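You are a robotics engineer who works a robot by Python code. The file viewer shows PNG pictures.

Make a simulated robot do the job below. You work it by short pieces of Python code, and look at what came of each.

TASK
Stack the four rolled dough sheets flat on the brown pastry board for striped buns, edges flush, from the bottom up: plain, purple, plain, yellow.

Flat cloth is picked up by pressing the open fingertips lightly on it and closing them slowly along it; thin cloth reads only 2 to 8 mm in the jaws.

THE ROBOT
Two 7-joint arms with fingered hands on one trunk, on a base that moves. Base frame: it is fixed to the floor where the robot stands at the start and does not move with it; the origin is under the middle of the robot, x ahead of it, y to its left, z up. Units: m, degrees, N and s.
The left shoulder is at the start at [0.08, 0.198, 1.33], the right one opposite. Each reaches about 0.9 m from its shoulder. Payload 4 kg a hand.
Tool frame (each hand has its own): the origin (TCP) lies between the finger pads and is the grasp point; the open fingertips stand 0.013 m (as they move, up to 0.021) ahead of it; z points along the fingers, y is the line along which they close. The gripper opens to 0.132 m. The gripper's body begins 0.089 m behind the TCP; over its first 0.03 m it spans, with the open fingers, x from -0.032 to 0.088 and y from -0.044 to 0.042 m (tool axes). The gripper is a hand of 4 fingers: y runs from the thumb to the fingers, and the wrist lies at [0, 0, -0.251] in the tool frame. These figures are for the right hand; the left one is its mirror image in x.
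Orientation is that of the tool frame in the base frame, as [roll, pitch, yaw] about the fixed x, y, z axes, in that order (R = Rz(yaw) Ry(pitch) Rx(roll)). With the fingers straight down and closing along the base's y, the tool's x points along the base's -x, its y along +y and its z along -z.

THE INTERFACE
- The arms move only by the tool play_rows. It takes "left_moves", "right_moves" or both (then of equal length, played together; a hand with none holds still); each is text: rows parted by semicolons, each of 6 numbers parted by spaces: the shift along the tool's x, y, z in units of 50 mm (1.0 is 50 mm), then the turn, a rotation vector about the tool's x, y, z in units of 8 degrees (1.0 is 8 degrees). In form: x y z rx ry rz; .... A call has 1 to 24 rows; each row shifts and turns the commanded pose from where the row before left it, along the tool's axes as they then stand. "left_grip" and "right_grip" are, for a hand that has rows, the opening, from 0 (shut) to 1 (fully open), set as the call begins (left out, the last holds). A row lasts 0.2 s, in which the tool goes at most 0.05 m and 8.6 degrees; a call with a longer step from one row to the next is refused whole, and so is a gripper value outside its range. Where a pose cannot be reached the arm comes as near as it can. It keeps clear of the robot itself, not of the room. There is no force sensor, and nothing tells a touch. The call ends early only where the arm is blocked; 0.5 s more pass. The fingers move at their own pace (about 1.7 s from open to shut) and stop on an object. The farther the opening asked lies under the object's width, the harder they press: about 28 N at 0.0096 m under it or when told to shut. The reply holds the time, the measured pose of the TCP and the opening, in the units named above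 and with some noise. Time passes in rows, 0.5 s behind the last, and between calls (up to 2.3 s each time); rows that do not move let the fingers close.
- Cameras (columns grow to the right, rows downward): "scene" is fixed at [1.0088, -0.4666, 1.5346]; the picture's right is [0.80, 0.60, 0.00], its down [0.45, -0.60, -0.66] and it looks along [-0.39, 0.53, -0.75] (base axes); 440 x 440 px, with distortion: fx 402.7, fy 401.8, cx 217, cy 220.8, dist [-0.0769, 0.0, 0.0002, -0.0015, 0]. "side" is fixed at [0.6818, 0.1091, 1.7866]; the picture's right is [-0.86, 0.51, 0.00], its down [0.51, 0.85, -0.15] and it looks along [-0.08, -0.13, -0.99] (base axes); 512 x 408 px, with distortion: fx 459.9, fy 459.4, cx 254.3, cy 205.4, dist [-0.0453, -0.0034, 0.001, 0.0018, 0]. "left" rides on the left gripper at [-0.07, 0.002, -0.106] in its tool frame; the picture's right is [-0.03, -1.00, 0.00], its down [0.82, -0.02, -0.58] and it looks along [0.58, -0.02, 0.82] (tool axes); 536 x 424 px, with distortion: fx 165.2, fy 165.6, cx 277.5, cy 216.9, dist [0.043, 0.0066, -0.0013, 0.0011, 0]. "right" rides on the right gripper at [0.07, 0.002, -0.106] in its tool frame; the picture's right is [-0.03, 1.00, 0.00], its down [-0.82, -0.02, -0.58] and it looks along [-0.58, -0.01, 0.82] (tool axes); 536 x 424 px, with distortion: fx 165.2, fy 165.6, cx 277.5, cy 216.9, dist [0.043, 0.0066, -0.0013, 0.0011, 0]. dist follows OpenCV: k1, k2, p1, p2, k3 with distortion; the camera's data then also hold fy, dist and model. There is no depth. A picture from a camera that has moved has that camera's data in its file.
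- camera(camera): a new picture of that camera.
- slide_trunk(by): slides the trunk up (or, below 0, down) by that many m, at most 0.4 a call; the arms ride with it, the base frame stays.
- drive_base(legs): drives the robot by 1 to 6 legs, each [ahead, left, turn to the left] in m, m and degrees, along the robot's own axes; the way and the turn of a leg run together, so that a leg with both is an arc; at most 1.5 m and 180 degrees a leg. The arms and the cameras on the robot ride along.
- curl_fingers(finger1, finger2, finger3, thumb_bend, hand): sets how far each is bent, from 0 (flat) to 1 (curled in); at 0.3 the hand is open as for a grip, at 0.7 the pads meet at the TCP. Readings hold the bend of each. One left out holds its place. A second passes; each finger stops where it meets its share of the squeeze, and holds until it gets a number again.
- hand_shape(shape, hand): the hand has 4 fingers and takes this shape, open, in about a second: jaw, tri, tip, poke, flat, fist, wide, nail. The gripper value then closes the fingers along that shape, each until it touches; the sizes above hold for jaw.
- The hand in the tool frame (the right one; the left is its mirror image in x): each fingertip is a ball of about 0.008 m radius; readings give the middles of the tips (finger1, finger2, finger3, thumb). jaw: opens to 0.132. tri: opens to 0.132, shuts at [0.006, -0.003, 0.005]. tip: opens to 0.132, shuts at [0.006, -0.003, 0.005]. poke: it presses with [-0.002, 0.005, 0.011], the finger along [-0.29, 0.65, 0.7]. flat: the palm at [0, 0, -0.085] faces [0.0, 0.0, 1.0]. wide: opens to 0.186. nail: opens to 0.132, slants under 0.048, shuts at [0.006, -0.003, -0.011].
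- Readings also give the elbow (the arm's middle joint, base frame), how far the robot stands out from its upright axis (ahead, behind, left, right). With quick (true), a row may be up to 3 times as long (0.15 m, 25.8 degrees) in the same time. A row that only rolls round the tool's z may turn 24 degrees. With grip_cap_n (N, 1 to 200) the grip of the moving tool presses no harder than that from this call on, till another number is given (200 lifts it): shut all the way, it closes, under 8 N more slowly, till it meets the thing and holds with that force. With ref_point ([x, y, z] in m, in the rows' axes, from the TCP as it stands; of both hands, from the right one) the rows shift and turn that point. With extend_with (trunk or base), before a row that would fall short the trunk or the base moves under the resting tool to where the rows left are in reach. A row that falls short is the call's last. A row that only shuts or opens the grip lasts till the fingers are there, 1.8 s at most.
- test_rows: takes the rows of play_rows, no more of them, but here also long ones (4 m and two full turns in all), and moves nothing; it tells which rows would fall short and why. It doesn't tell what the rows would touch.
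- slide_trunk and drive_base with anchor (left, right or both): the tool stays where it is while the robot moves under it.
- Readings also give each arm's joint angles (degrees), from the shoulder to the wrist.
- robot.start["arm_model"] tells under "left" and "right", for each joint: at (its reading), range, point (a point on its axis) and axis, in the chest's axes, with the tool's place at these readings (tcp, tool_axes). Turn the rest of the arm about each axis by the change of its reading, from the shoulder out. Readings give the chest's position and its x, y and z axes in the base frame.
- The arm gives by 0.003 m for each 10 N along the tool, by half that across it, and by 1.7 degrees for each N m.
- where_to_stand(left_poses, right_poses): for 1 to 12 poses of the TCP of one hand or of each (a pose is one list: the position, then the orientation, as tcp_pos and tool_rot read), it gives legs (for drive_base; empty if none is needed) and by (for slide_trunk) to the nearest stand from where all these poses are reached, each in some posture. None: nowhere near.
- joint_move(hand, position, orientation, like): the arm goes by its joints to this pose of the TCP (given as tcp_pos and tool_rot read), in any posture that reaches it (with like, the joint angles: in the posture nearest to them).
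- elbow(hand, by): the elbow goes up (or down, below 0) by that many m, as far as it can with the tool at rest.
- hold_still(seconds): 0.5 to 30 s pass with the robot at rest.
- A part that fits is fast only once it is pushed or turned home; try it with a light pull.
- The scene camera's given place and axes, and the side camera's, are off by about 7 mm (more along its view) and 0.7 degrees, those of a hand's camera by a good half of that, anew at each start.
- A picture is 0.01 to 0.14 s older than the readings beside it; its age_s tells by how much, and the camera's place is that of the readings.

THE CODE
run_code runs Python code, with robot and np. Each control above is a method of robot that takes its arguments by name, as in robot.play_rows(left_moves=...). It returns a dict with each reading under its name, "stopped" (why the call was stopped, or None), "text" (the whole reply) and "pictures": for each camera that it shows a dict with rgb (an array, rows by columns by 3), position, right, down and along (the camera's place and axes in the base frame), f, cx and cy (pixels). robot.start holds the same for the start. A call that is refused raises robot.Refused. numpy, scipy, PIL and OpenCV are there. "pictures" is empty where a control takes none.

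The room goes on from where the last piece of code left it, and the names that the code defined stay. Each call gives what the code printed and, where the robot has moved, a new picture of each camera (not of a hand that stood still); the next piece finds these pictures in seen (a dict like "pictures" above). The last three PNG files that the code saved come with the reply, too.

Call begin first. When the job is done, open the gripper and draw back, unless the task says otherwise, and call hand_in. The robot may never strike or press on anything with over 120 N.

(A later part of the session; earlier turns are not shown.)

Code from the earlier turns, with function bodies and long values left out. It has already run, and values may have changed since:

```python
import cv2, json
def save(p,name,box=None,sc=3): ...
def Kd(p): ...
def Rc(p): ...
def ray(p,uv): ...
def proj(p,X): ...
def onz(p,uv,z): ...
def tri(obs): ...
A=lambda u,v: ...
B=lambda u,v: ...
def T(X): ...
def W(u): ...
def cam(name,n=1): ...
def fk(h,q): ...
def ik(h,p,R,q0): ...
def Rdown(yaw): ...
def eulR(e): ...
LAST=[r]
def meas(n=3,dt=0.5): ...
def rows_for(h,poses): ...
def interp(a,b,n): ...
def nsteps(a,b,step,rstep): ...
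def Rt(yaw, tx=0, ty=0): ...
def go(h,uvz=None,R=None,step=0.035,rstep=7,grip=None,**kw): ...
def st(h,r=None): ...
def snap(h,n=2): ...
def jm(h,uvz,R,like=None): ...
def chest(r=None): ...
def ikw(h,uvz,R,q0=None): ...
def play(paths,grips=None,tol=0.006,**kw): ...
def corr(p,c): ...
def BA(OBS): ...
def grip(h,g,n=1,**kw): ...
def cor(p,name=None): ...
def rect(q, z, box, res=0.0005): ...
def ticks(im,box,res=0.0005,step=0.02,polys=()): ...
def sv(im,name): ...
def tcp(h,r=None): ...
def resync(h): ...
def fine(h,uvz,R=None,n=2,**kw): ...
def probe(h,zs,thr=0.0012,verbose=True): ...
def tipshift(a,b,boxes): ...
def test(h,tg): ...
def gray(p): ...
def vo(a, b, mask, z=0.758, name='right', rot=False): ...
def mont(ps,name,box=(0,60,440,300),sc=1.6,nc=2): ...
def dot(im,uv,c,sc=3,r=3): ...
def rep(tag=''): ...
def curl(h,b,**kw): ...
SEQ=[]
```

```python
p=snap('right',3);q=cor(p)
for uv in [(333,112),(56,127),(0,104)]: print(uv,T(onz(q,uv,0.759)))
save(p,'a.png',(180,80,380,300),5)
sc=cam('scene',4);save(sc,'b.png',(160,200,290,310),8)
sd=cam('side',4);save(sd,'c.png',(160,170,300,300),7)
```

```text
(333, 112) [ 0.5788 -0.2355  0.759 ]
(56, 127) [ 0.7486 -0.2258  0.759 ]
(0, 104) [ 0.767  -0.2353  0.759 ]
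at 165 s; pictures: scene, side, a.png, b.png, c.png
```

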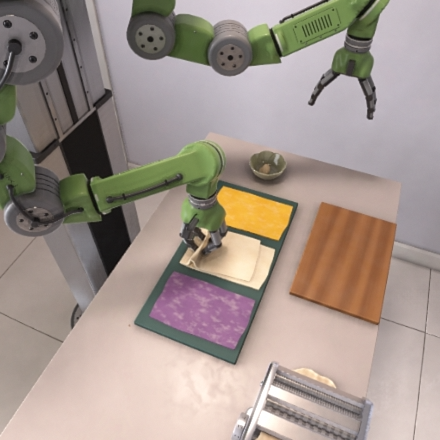

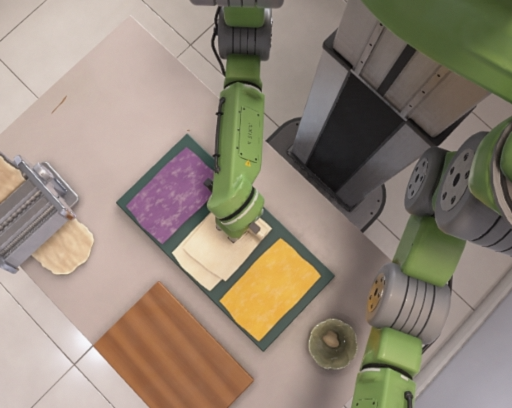

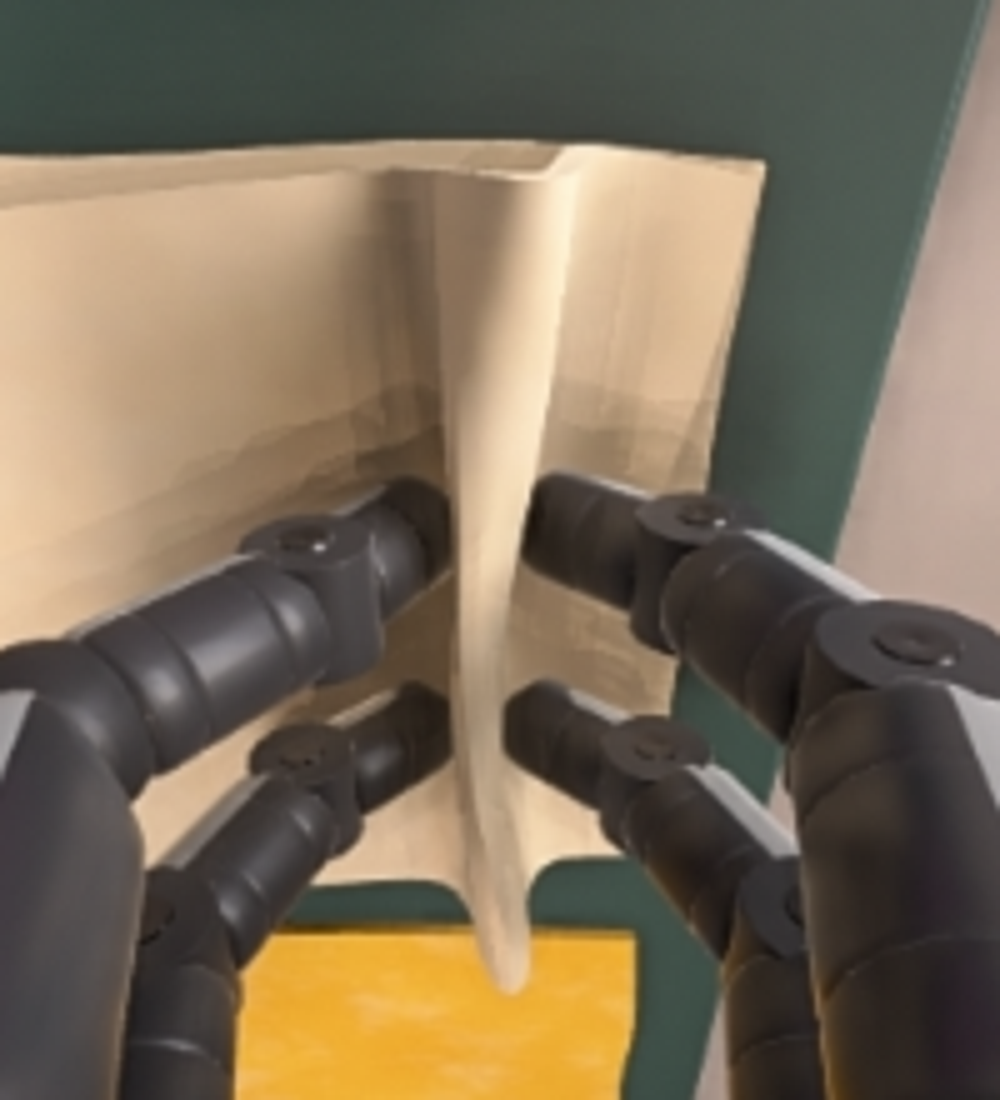

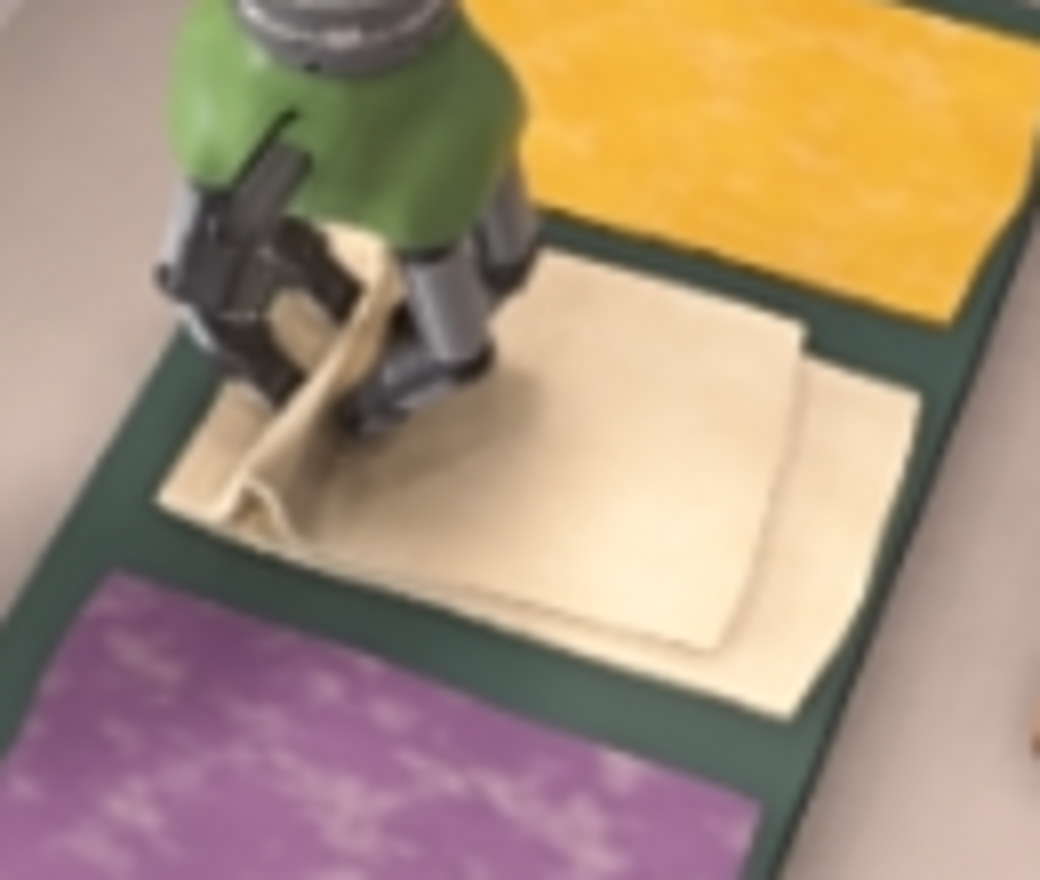

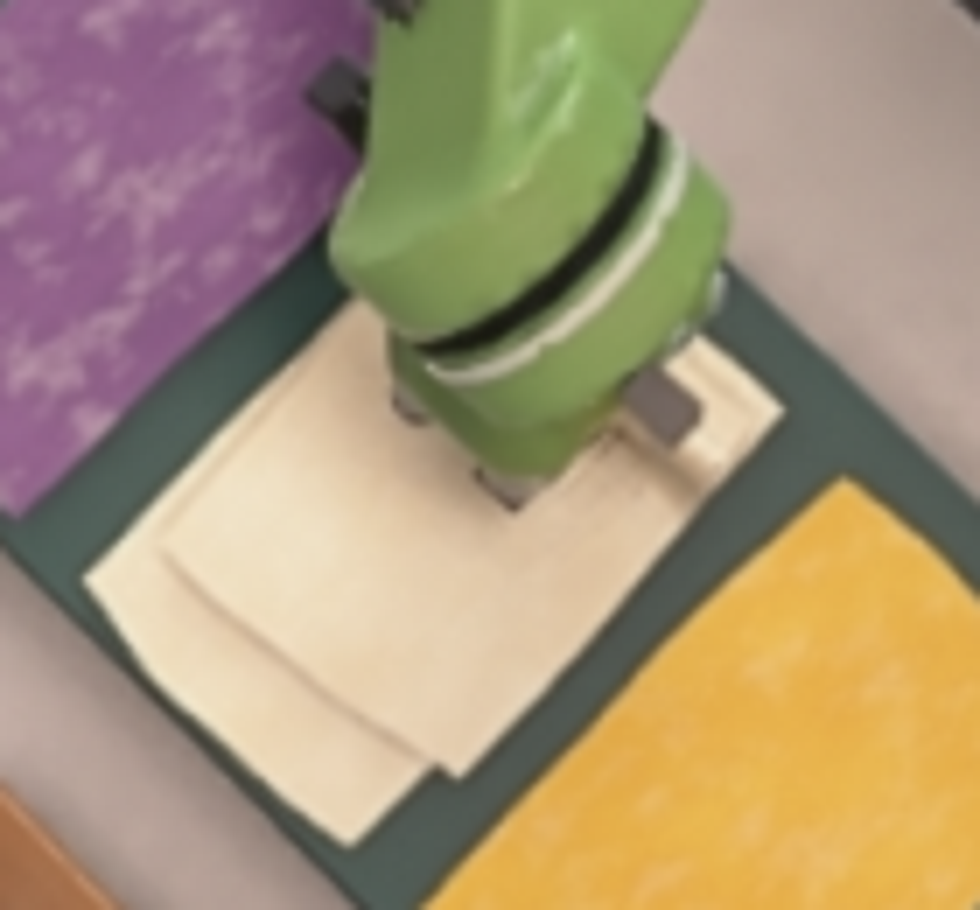

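```python
SEQ=[]
def rep2(tag='',h='right'):
    r=LAST[0];p=cam(h);SEQ.append(p);f=np.array(r[h+'_fingertips'])
    print(tag,r['t'],'w',r[h+'_grip_width'],tcp(h),f[:,2],f[:,1],r[h+'_bend'])
curl('right',0.72);rep2(0.72)
go('right',[0.618,-0.1755,0.782],step=0.003);rep2()
go('right',[0.622,-0.1755,0.80],step=0.005);rep2()
mont(SEQ,'a.png')
sc=cam('scene',2);save(sc,'b.png',(160,180,290,310),7)
```

```text
0.72 166.3 w 0.0055 [ 0.6161 -0.1748  0.7717] [0.0063 0.005  0.0052 0.0049] [ 0.0114  0.0099 -0.0108 -0.0077] [0.67, 0.69, 0.68, 0.69]
 167.4 w 0.0047 [ 0.618  -0.1751  0.7821] [0.0068 0.005  0.0052 0.0045] [ 0.011   0.0099 -0.0108 -0.0093] [0.68, 0.69, 0.68, 0.69]
 168.6 w 0.0047 [ 0.6211 -0.1748  0.8   ] [0.0068 0.005  0.0052 0.0045] [ 0.011   0.0099 -0.0108 -0.0093] [0.68, 0.69, 0.68, 0.69]
at 169 s; pictures: scene, right, side, a.png, b.png
```

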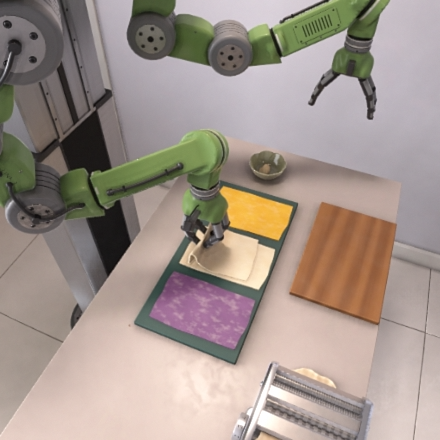

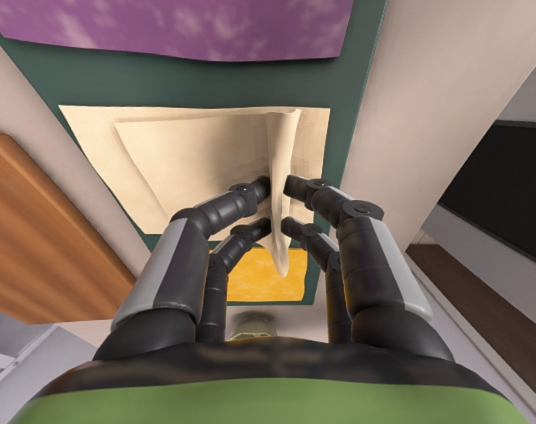

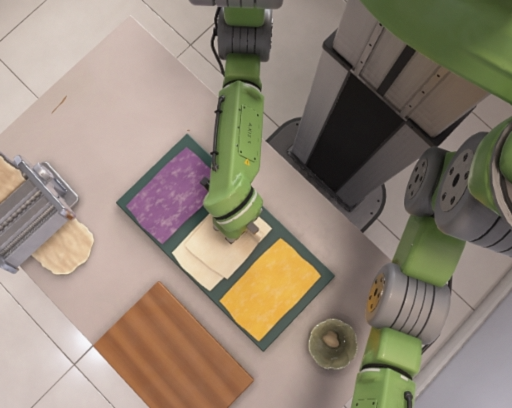

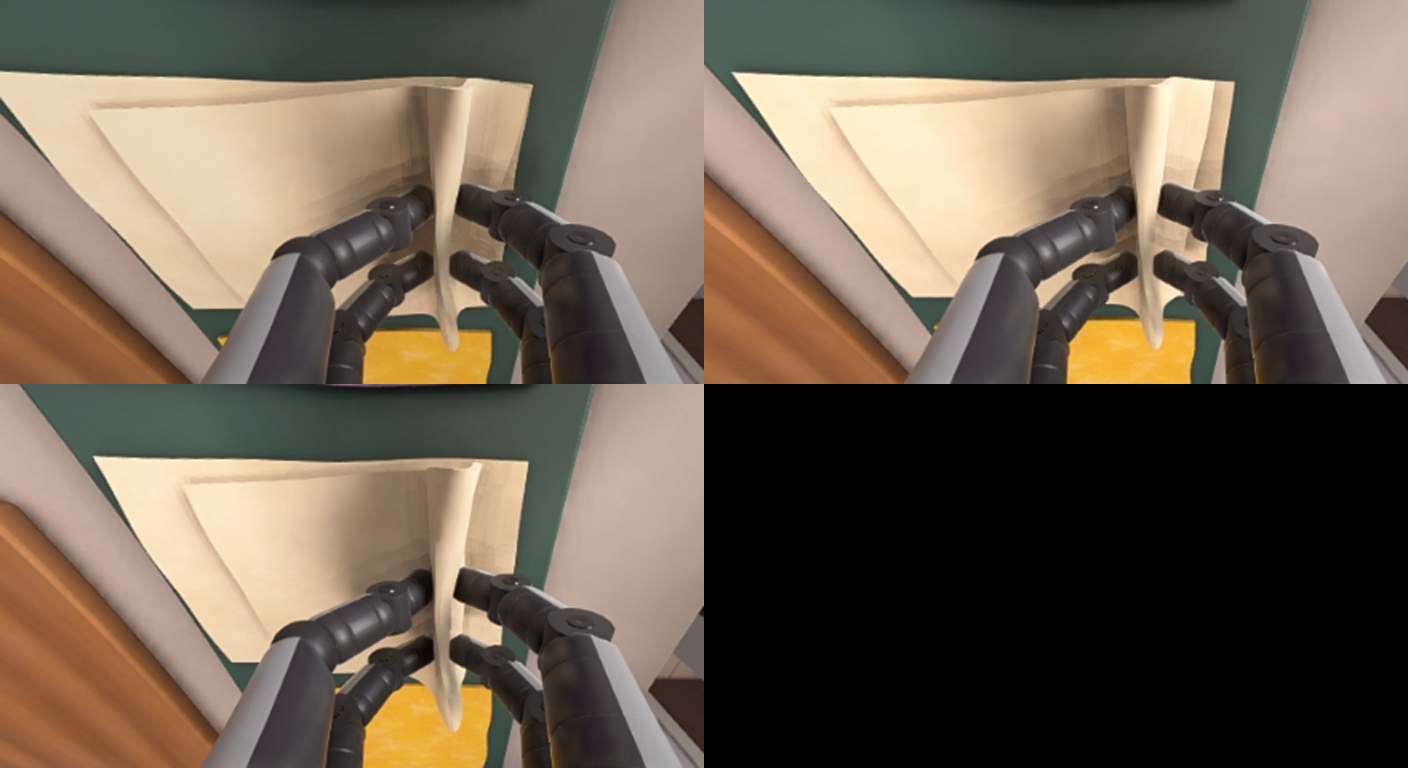

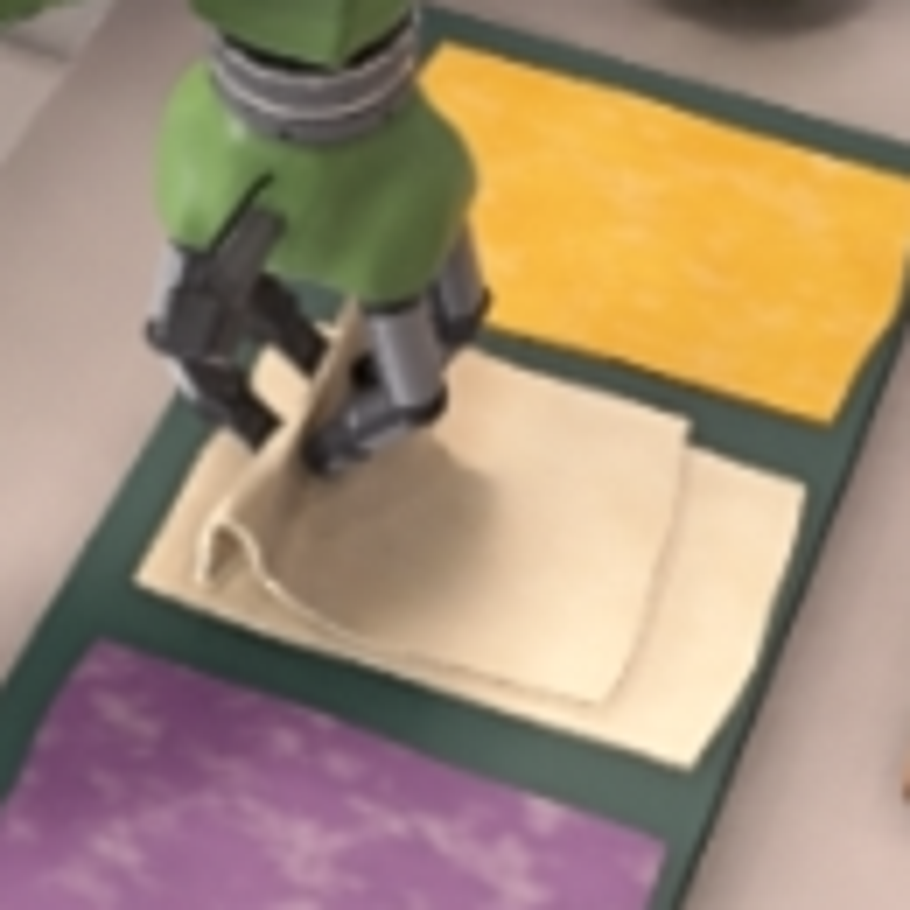

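```python
SEQ=[];SC=[]
for u,z in [(0.635,0.83),(0.655,0.86),(0.68,0.89),(0.70,0.915),(0.71,0.94)]:
    go('right',[u,-0.1755,z],step=0.008);rep2();SC.append(cam('scene'))
mont(SEQ,'a.png',(80,60,400,300),1.4,3);mont(SC,'b.png',(150,130,310,310),2.8,3)
```

```text
170.2 w 0.0047 [ 0.6336 -0.1765  0.8282] [0.0068 0.005  0.0052 0.0045] [ 0.011   0.0099 -0.0108 -0.0093] [0.68, 0.69, 0.68, 0.69]
 171.7 w 0.0047 [ 0.6551 -0.1776  0.8608] [0.0068 0.005  0.0052 0.0045] [ 0.011   0.0099 -0.0108 -0.0093] [0.68, 0.69, 0.68, 0.69]
 173.3 w 0.0047 [ 0.6809 -0.175   0.8889] [0.0068 0.005  0.0052 0.0045] [ 0.011   0.0099 -0.0108 -0.0093] [0.68, 0.69, 0.68, 0.69]
 175.4 w 0.0047 [ 0.6996 -0.1754  0.9139] [0.0068 0.005  0.0052 0.0045] [ 0.011   0.0099 -0.0108 -0.0093] [0.68, 0.69, 0.68, 0.69]
 178.4 w 0.0047 [ 0.7103 -0.1755  0.9388] [0.0068 0.005  0.0052 0.0045] [ 0.011   0.0099 -0.0108 -0.0093] [0.68, 0.69, 0.68, 0.69]
at 180 s; pictures: scene, right, side, a.png, b.png
```

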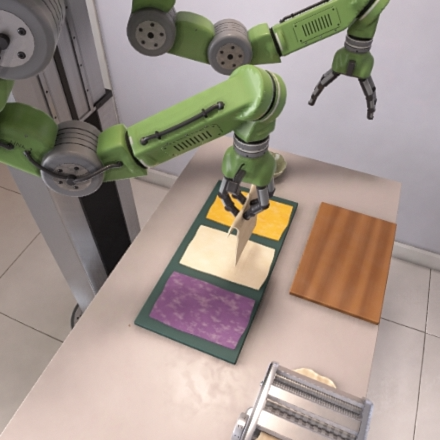

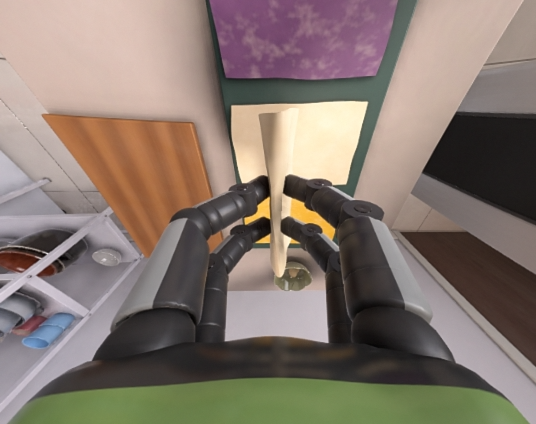

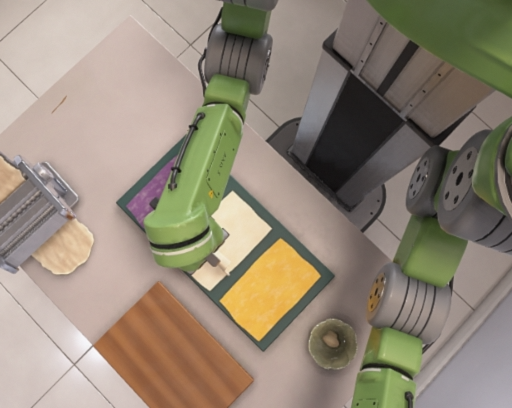

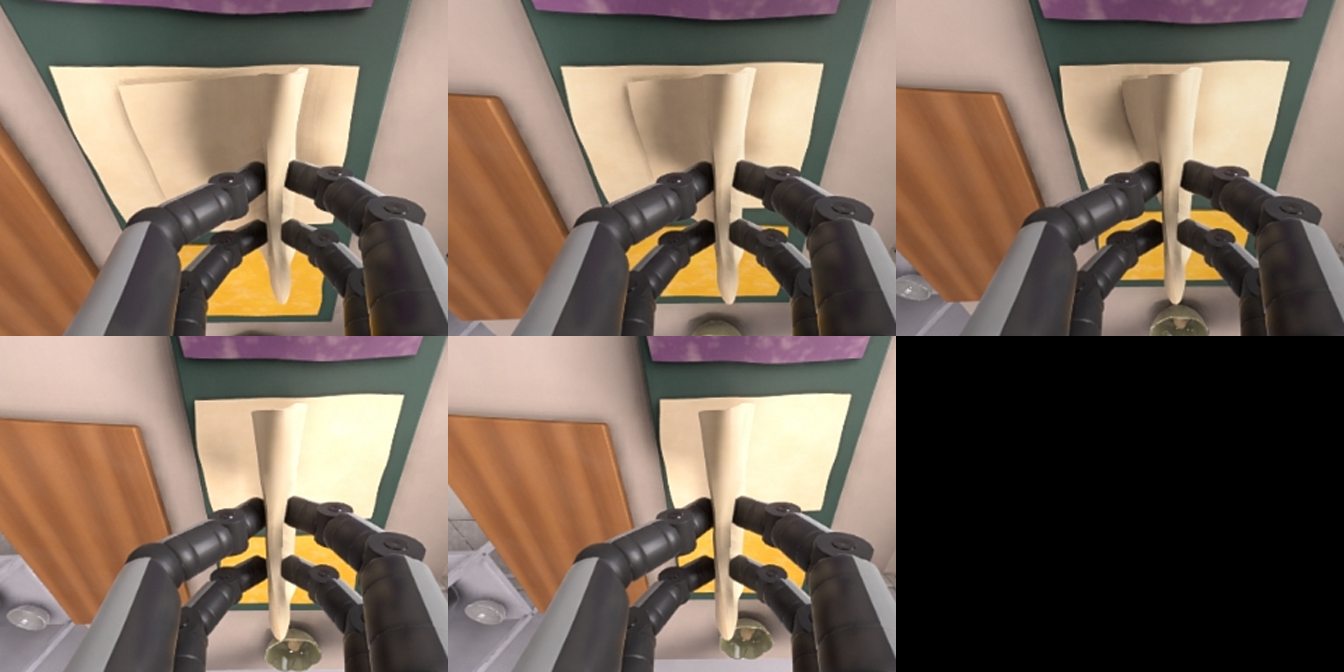

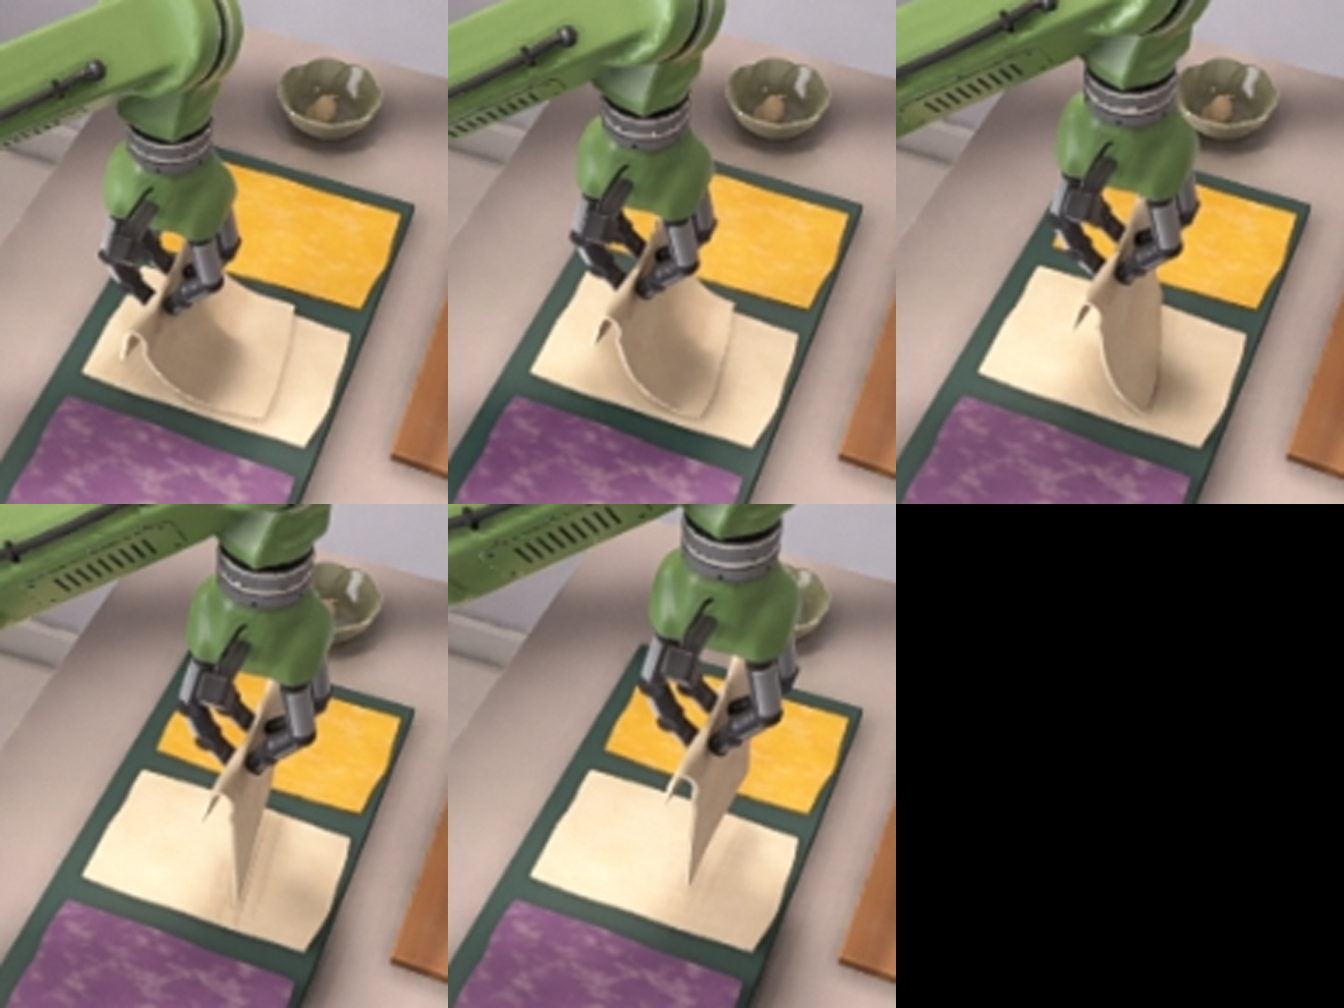

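```python
go('right',[0.93,0.03,0.935],Rt(180),step=0.012,rstep=3.5);LAST[0]=robot.hold_still(seconds=1.0);st('right');rep2()
box2=(0.78,1.08,-0.26,0.14)
p=snap('right');sv(ticks(rect(cor(p),0.7555,box2,0.0005),box2,0.0005),'a.png')
```

```text
right t 190.1 uvz [0.9311 0.0281 0.9334] err mm [ 1.1 -1.9 -1.6] rot err [ 0. -0. -0.] w 0.0047 q [-37.  50.  26.  17. 143. 113. -91.]
 190.1 w 0.0047 [0.9311 0.0281 0.9334] [0.0068 0.005  0.005  0.0053] [ 0.011   0.0099 -0.0096 -0.0086] [0.68, 0.69, 0.69, 0.69]
at 193 s; pictures: scene, right, side, a.png
```

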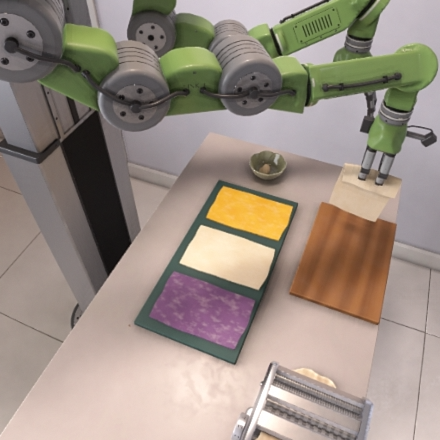

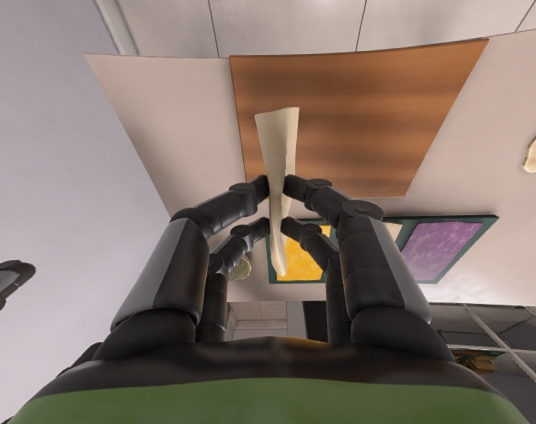

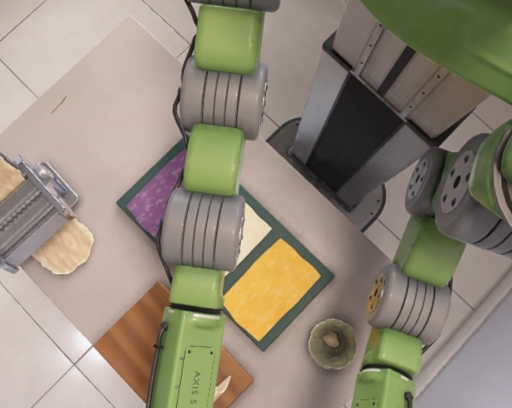

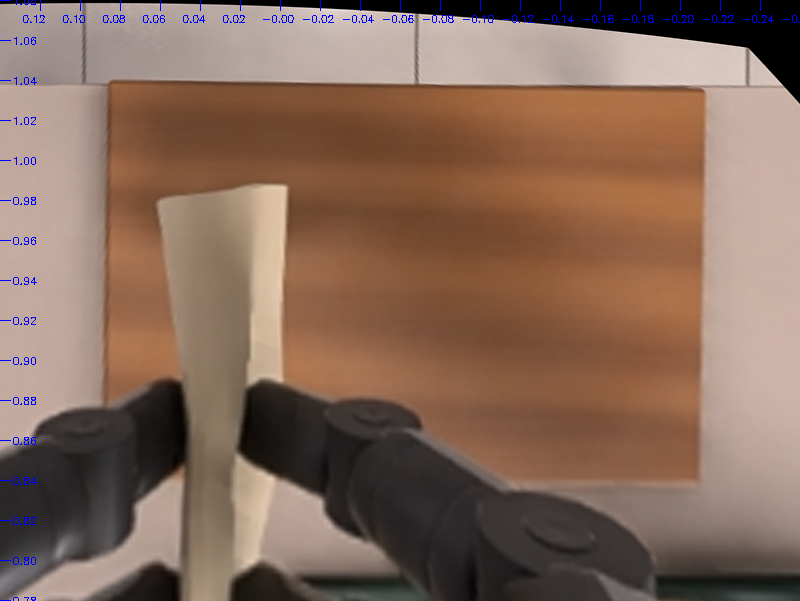

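```python
SEQ=[];SC=[];SD=[]
U=0.933
go('right',[U,0.042,0.915],Rt(179.5),step=0.008)
for v,z in [(0.03,0.897),(0.0,0.882),(-0.04,0.86),(-0.073,0.83),(-0.10,0.805)]:
    go('right',[U,v,z],step=0.007);rep2();SC.append(cam('scene'));SD.append(cam('side'))
mont(SEQ,'a.png',(60,40,380,280),1.4,3);mont(SC,'b.png',(280,150,440,330),2.8,3);mont(SD,'c.png',(90,260,270,408),2.5,3)
```

```text
196.1 w 0.0047 [0.934  0.0296 0.8962] [0.0068 0.005  0.005  0.0049] [ 0.011   0.0099 -0.0096 -0.0083] [0.68, 0.69, 0.69, 0.69]
 199.2 w 0.0047 [ 0.9347 -0.0013  0.8785] [0.0068 0.005  0.005  0.0049] [ 0.011   0.0099 -0.0096 -0.0083] [0.68, 0.69, 0.69, 0.69]
 202.4 w 0.0047 [ 0.9331 -0.0409  0.8598] [0.0068 0.005  0.005  0.0049] [ 0.011   0.0099 -0.0096 -0.0083] [0.68, 0.69, 0.69, 0.69]
 204.7 w 0.0047 [ 0.9331 -0.0742  0.8278] [0.0068 0.005  0.005  0.0049] [ 0.011   0.0099 -0.0096 -0.0083] [0.68, 0.69, 0.69, 0.69]
 207.0 w 0.0047 [ 0.9323 -0.1019  0.8022] [0.0068 0.005  0.005  0.0054] [ 0.011   0.0099 -0.0096 -0.0085] [0.68, 0.69, 0.69, 0.69]
at 207 s; pictures: scene, right, side, a.png, b.png, c.png
```

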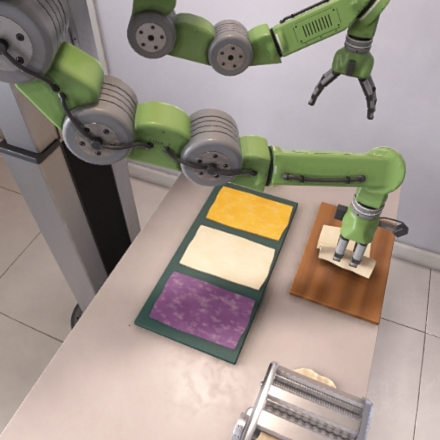

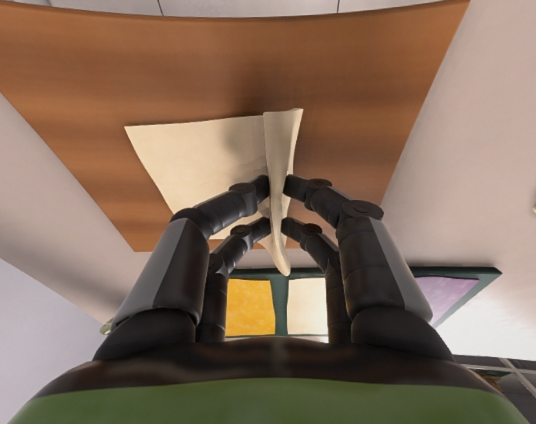

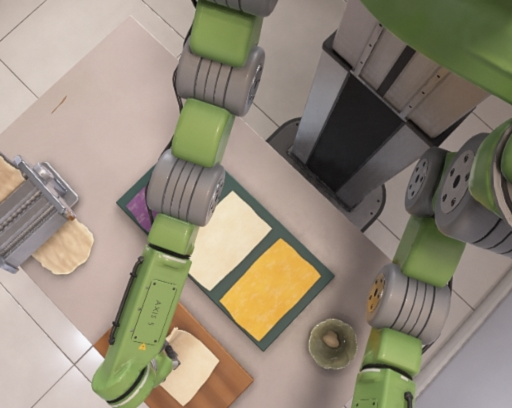

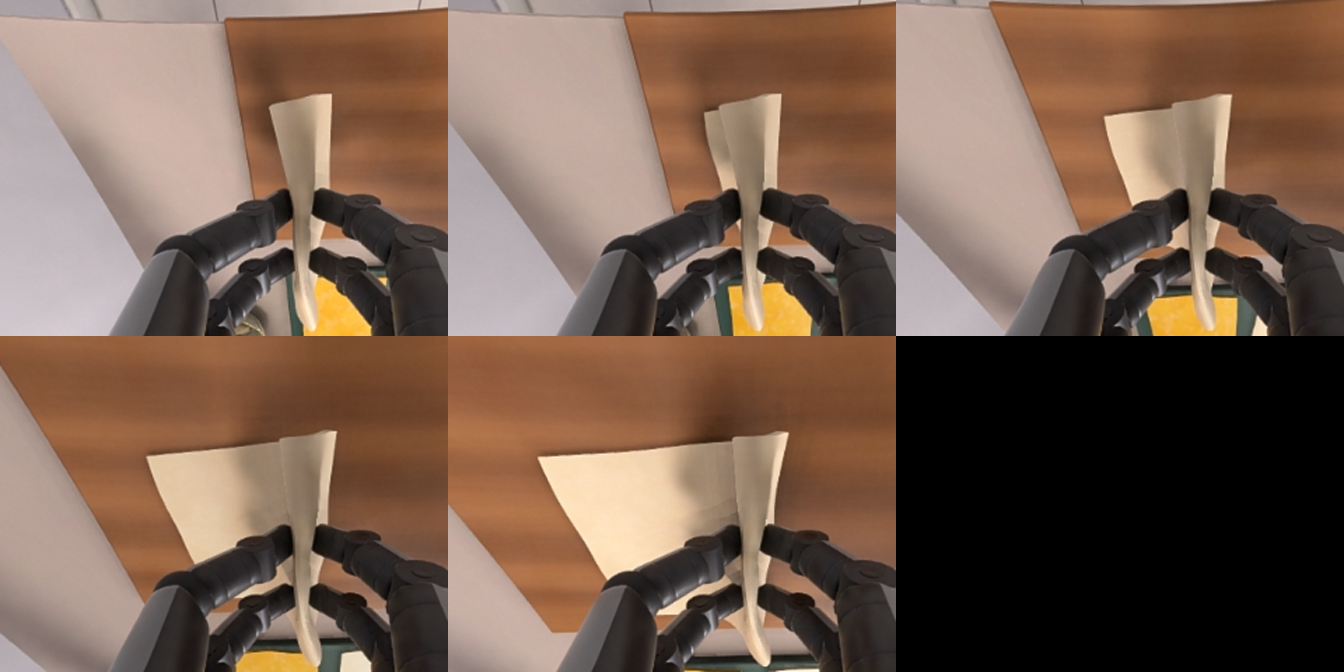

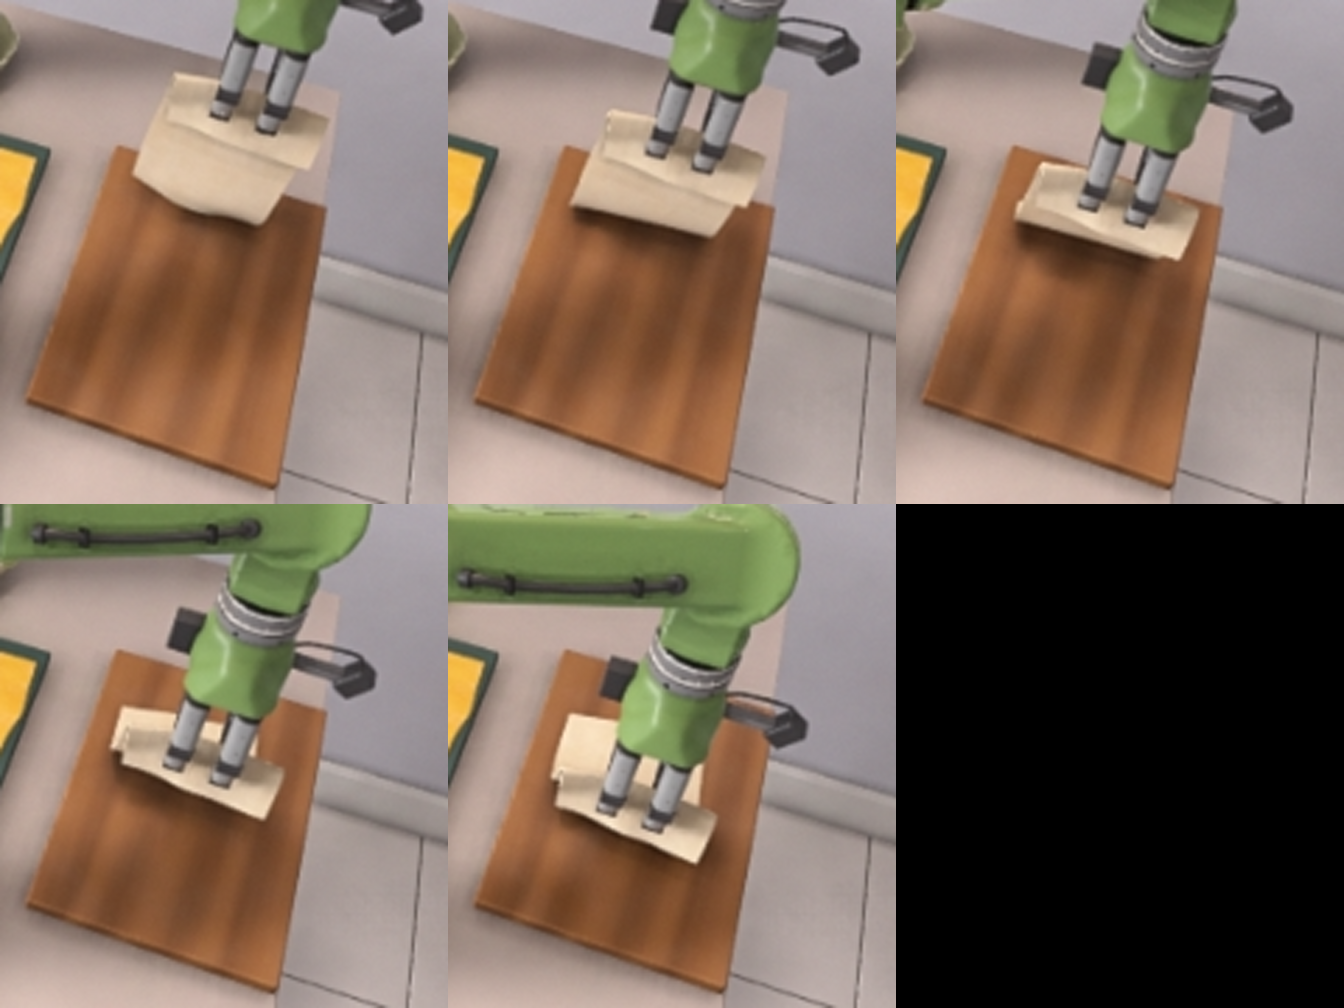

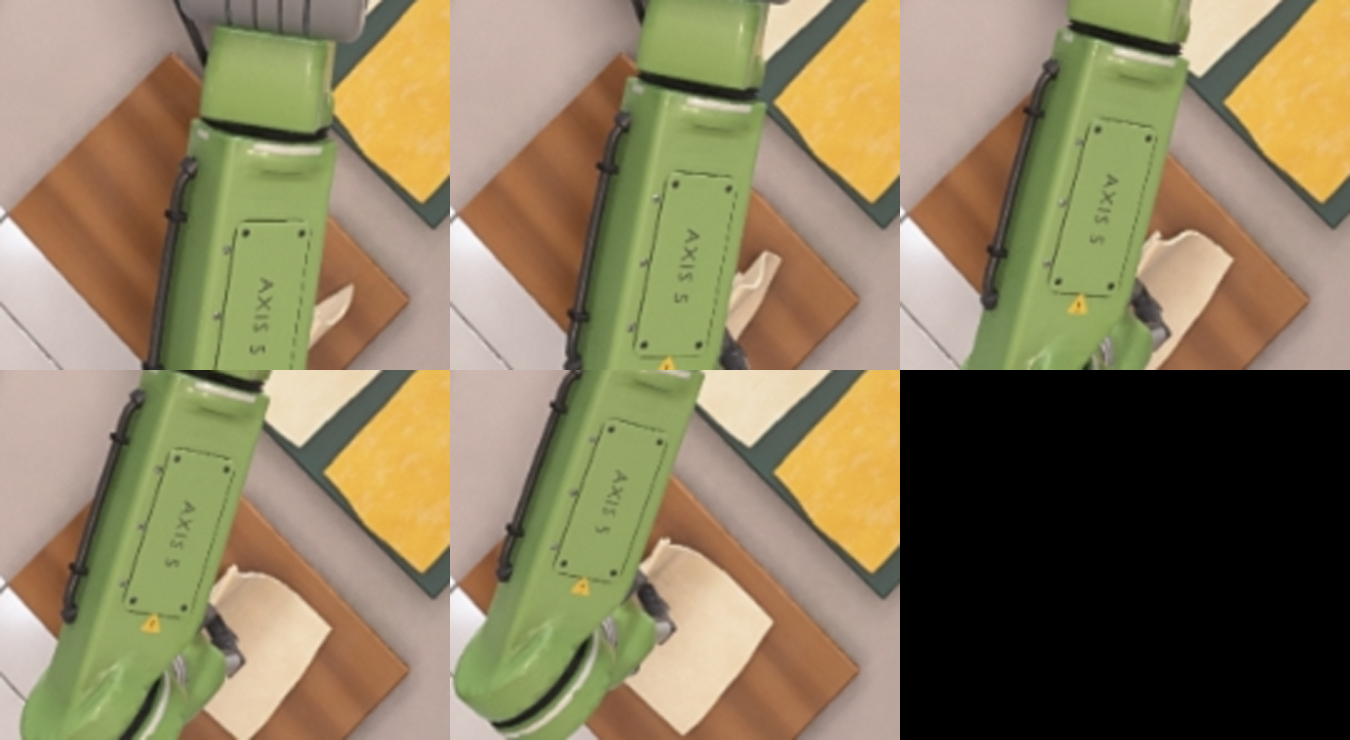

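```python
boxB=(0.83,1.05,-0.23,0.10)
def look(name='a.png',z=0.758,polys=(),h='right',res=0.0005,box=None):
    box=box or boxB
    p=snap(h);sd=cam('side',3);sc=cam('scene',3)
    ims=[ticks(rect(q,z,box,res),box,res,polys=polys) for q in (cor(p),cor(sd,'side'),cor(sc,'scene'))]
    raw=cv2.resize(np.asarray(p['rgb'],np.float32)[30:330,40:490],(ims[0].shape[1],ims[0].shape[0]),interpolation=cv2.INTER_CUBIC)
    sv(np.vstack([np.hstack([ims[0],ims[1]]),np.hstack([raw,ims[2]])]),name)
    return p,sd,sc
L=look()
```

```text
at 208 s; pictures: scene, side, a.png
```

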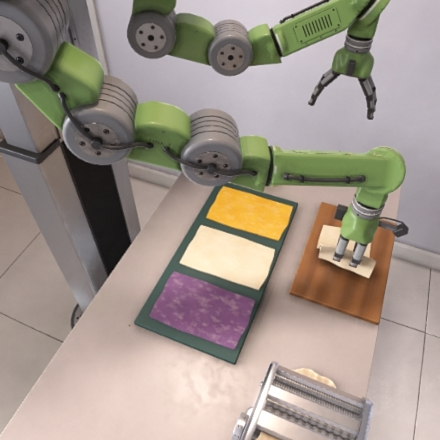

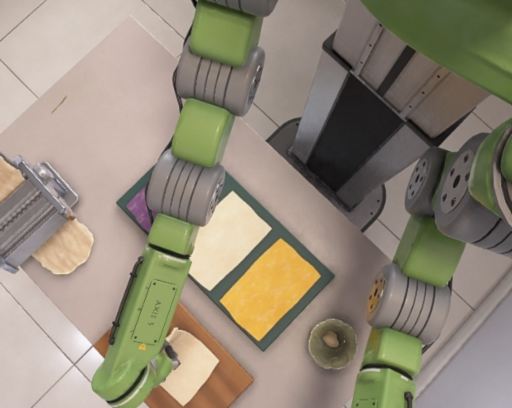

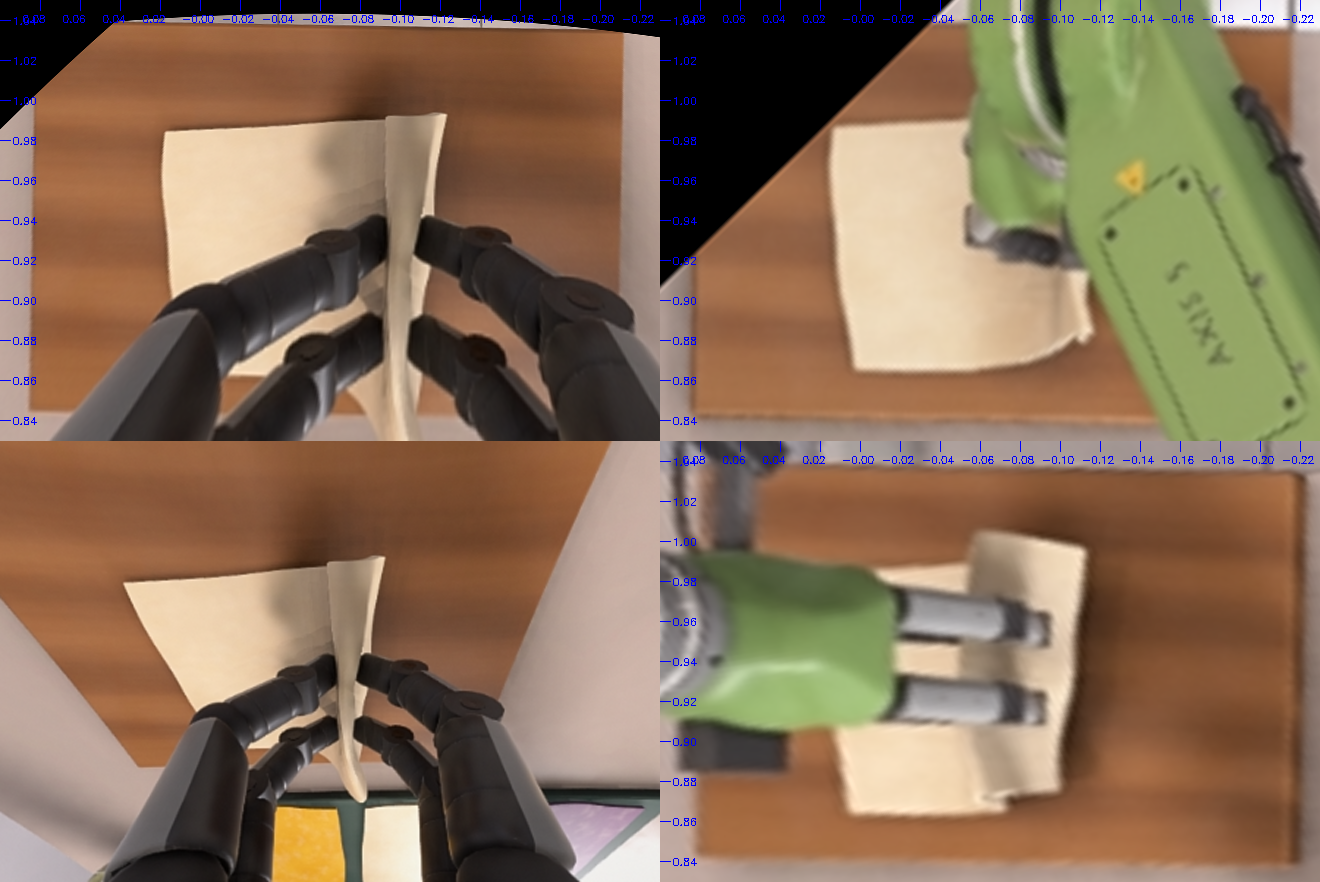

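```python
SEQ=[];SC=[]
for v,z in [(-0.112,0.796),(-0.112,0.790),(-0.110,0.784),(-0.109,0.778),(-0.109,0.773)]:
    go('right',[0.930,v,z],step=0.003);rep2();SC.append(cam('scene'))
mont(SEQ,'a.png',(170,80,370,300),2.2,3);mont(SC,'b.png',(300,215,400,315),4.4,3)
```

```text
209.8 w 0.0047 [ 0.9292 -0.1124  0.7938] [0.0068 0.005  0.005  0.0054] [ 0.011   0.0099 -0.0096 -0.0085] [0.68, 0.69, 0.69, 0.69]
 210.7 w 0.0047 [ 0.9293 -0.1125  0.7892] [0.0068 0.005  0.005  0.0056] [ 0.011   0.0099 -0.0096 -0.0071] [0.68, 0.69, 0.69, 0.69]
 211.8 w 0.0047 [ 0.9301 -0.111   0.7821] [0.0068 0.005  0.005  0.0056] [ 0.011   0.0099 -0.0096 -0.0071] [0.68, 0.69, 0.69, 0.69]
 212.6 w 0.0046 [ 0.9275 -0.1097  0.7764] [0.0068 0.005  0.005  0.0056] [ 0.011   0.0099 -0.0096 -0.0071] [0.68, 0.69, 0.69, 0.69]
 213.6 w 0.0046 [ 0.9298 -0.1108  0.7719] [0.0068 0.005  0.005  0.0056] [ 0.011   0.0099 -0.0096 -0.0071] [0.68, 0.69, 0.69, 0.69]
at 214 s; pictures: scene, right, side, a.png, b.png
```

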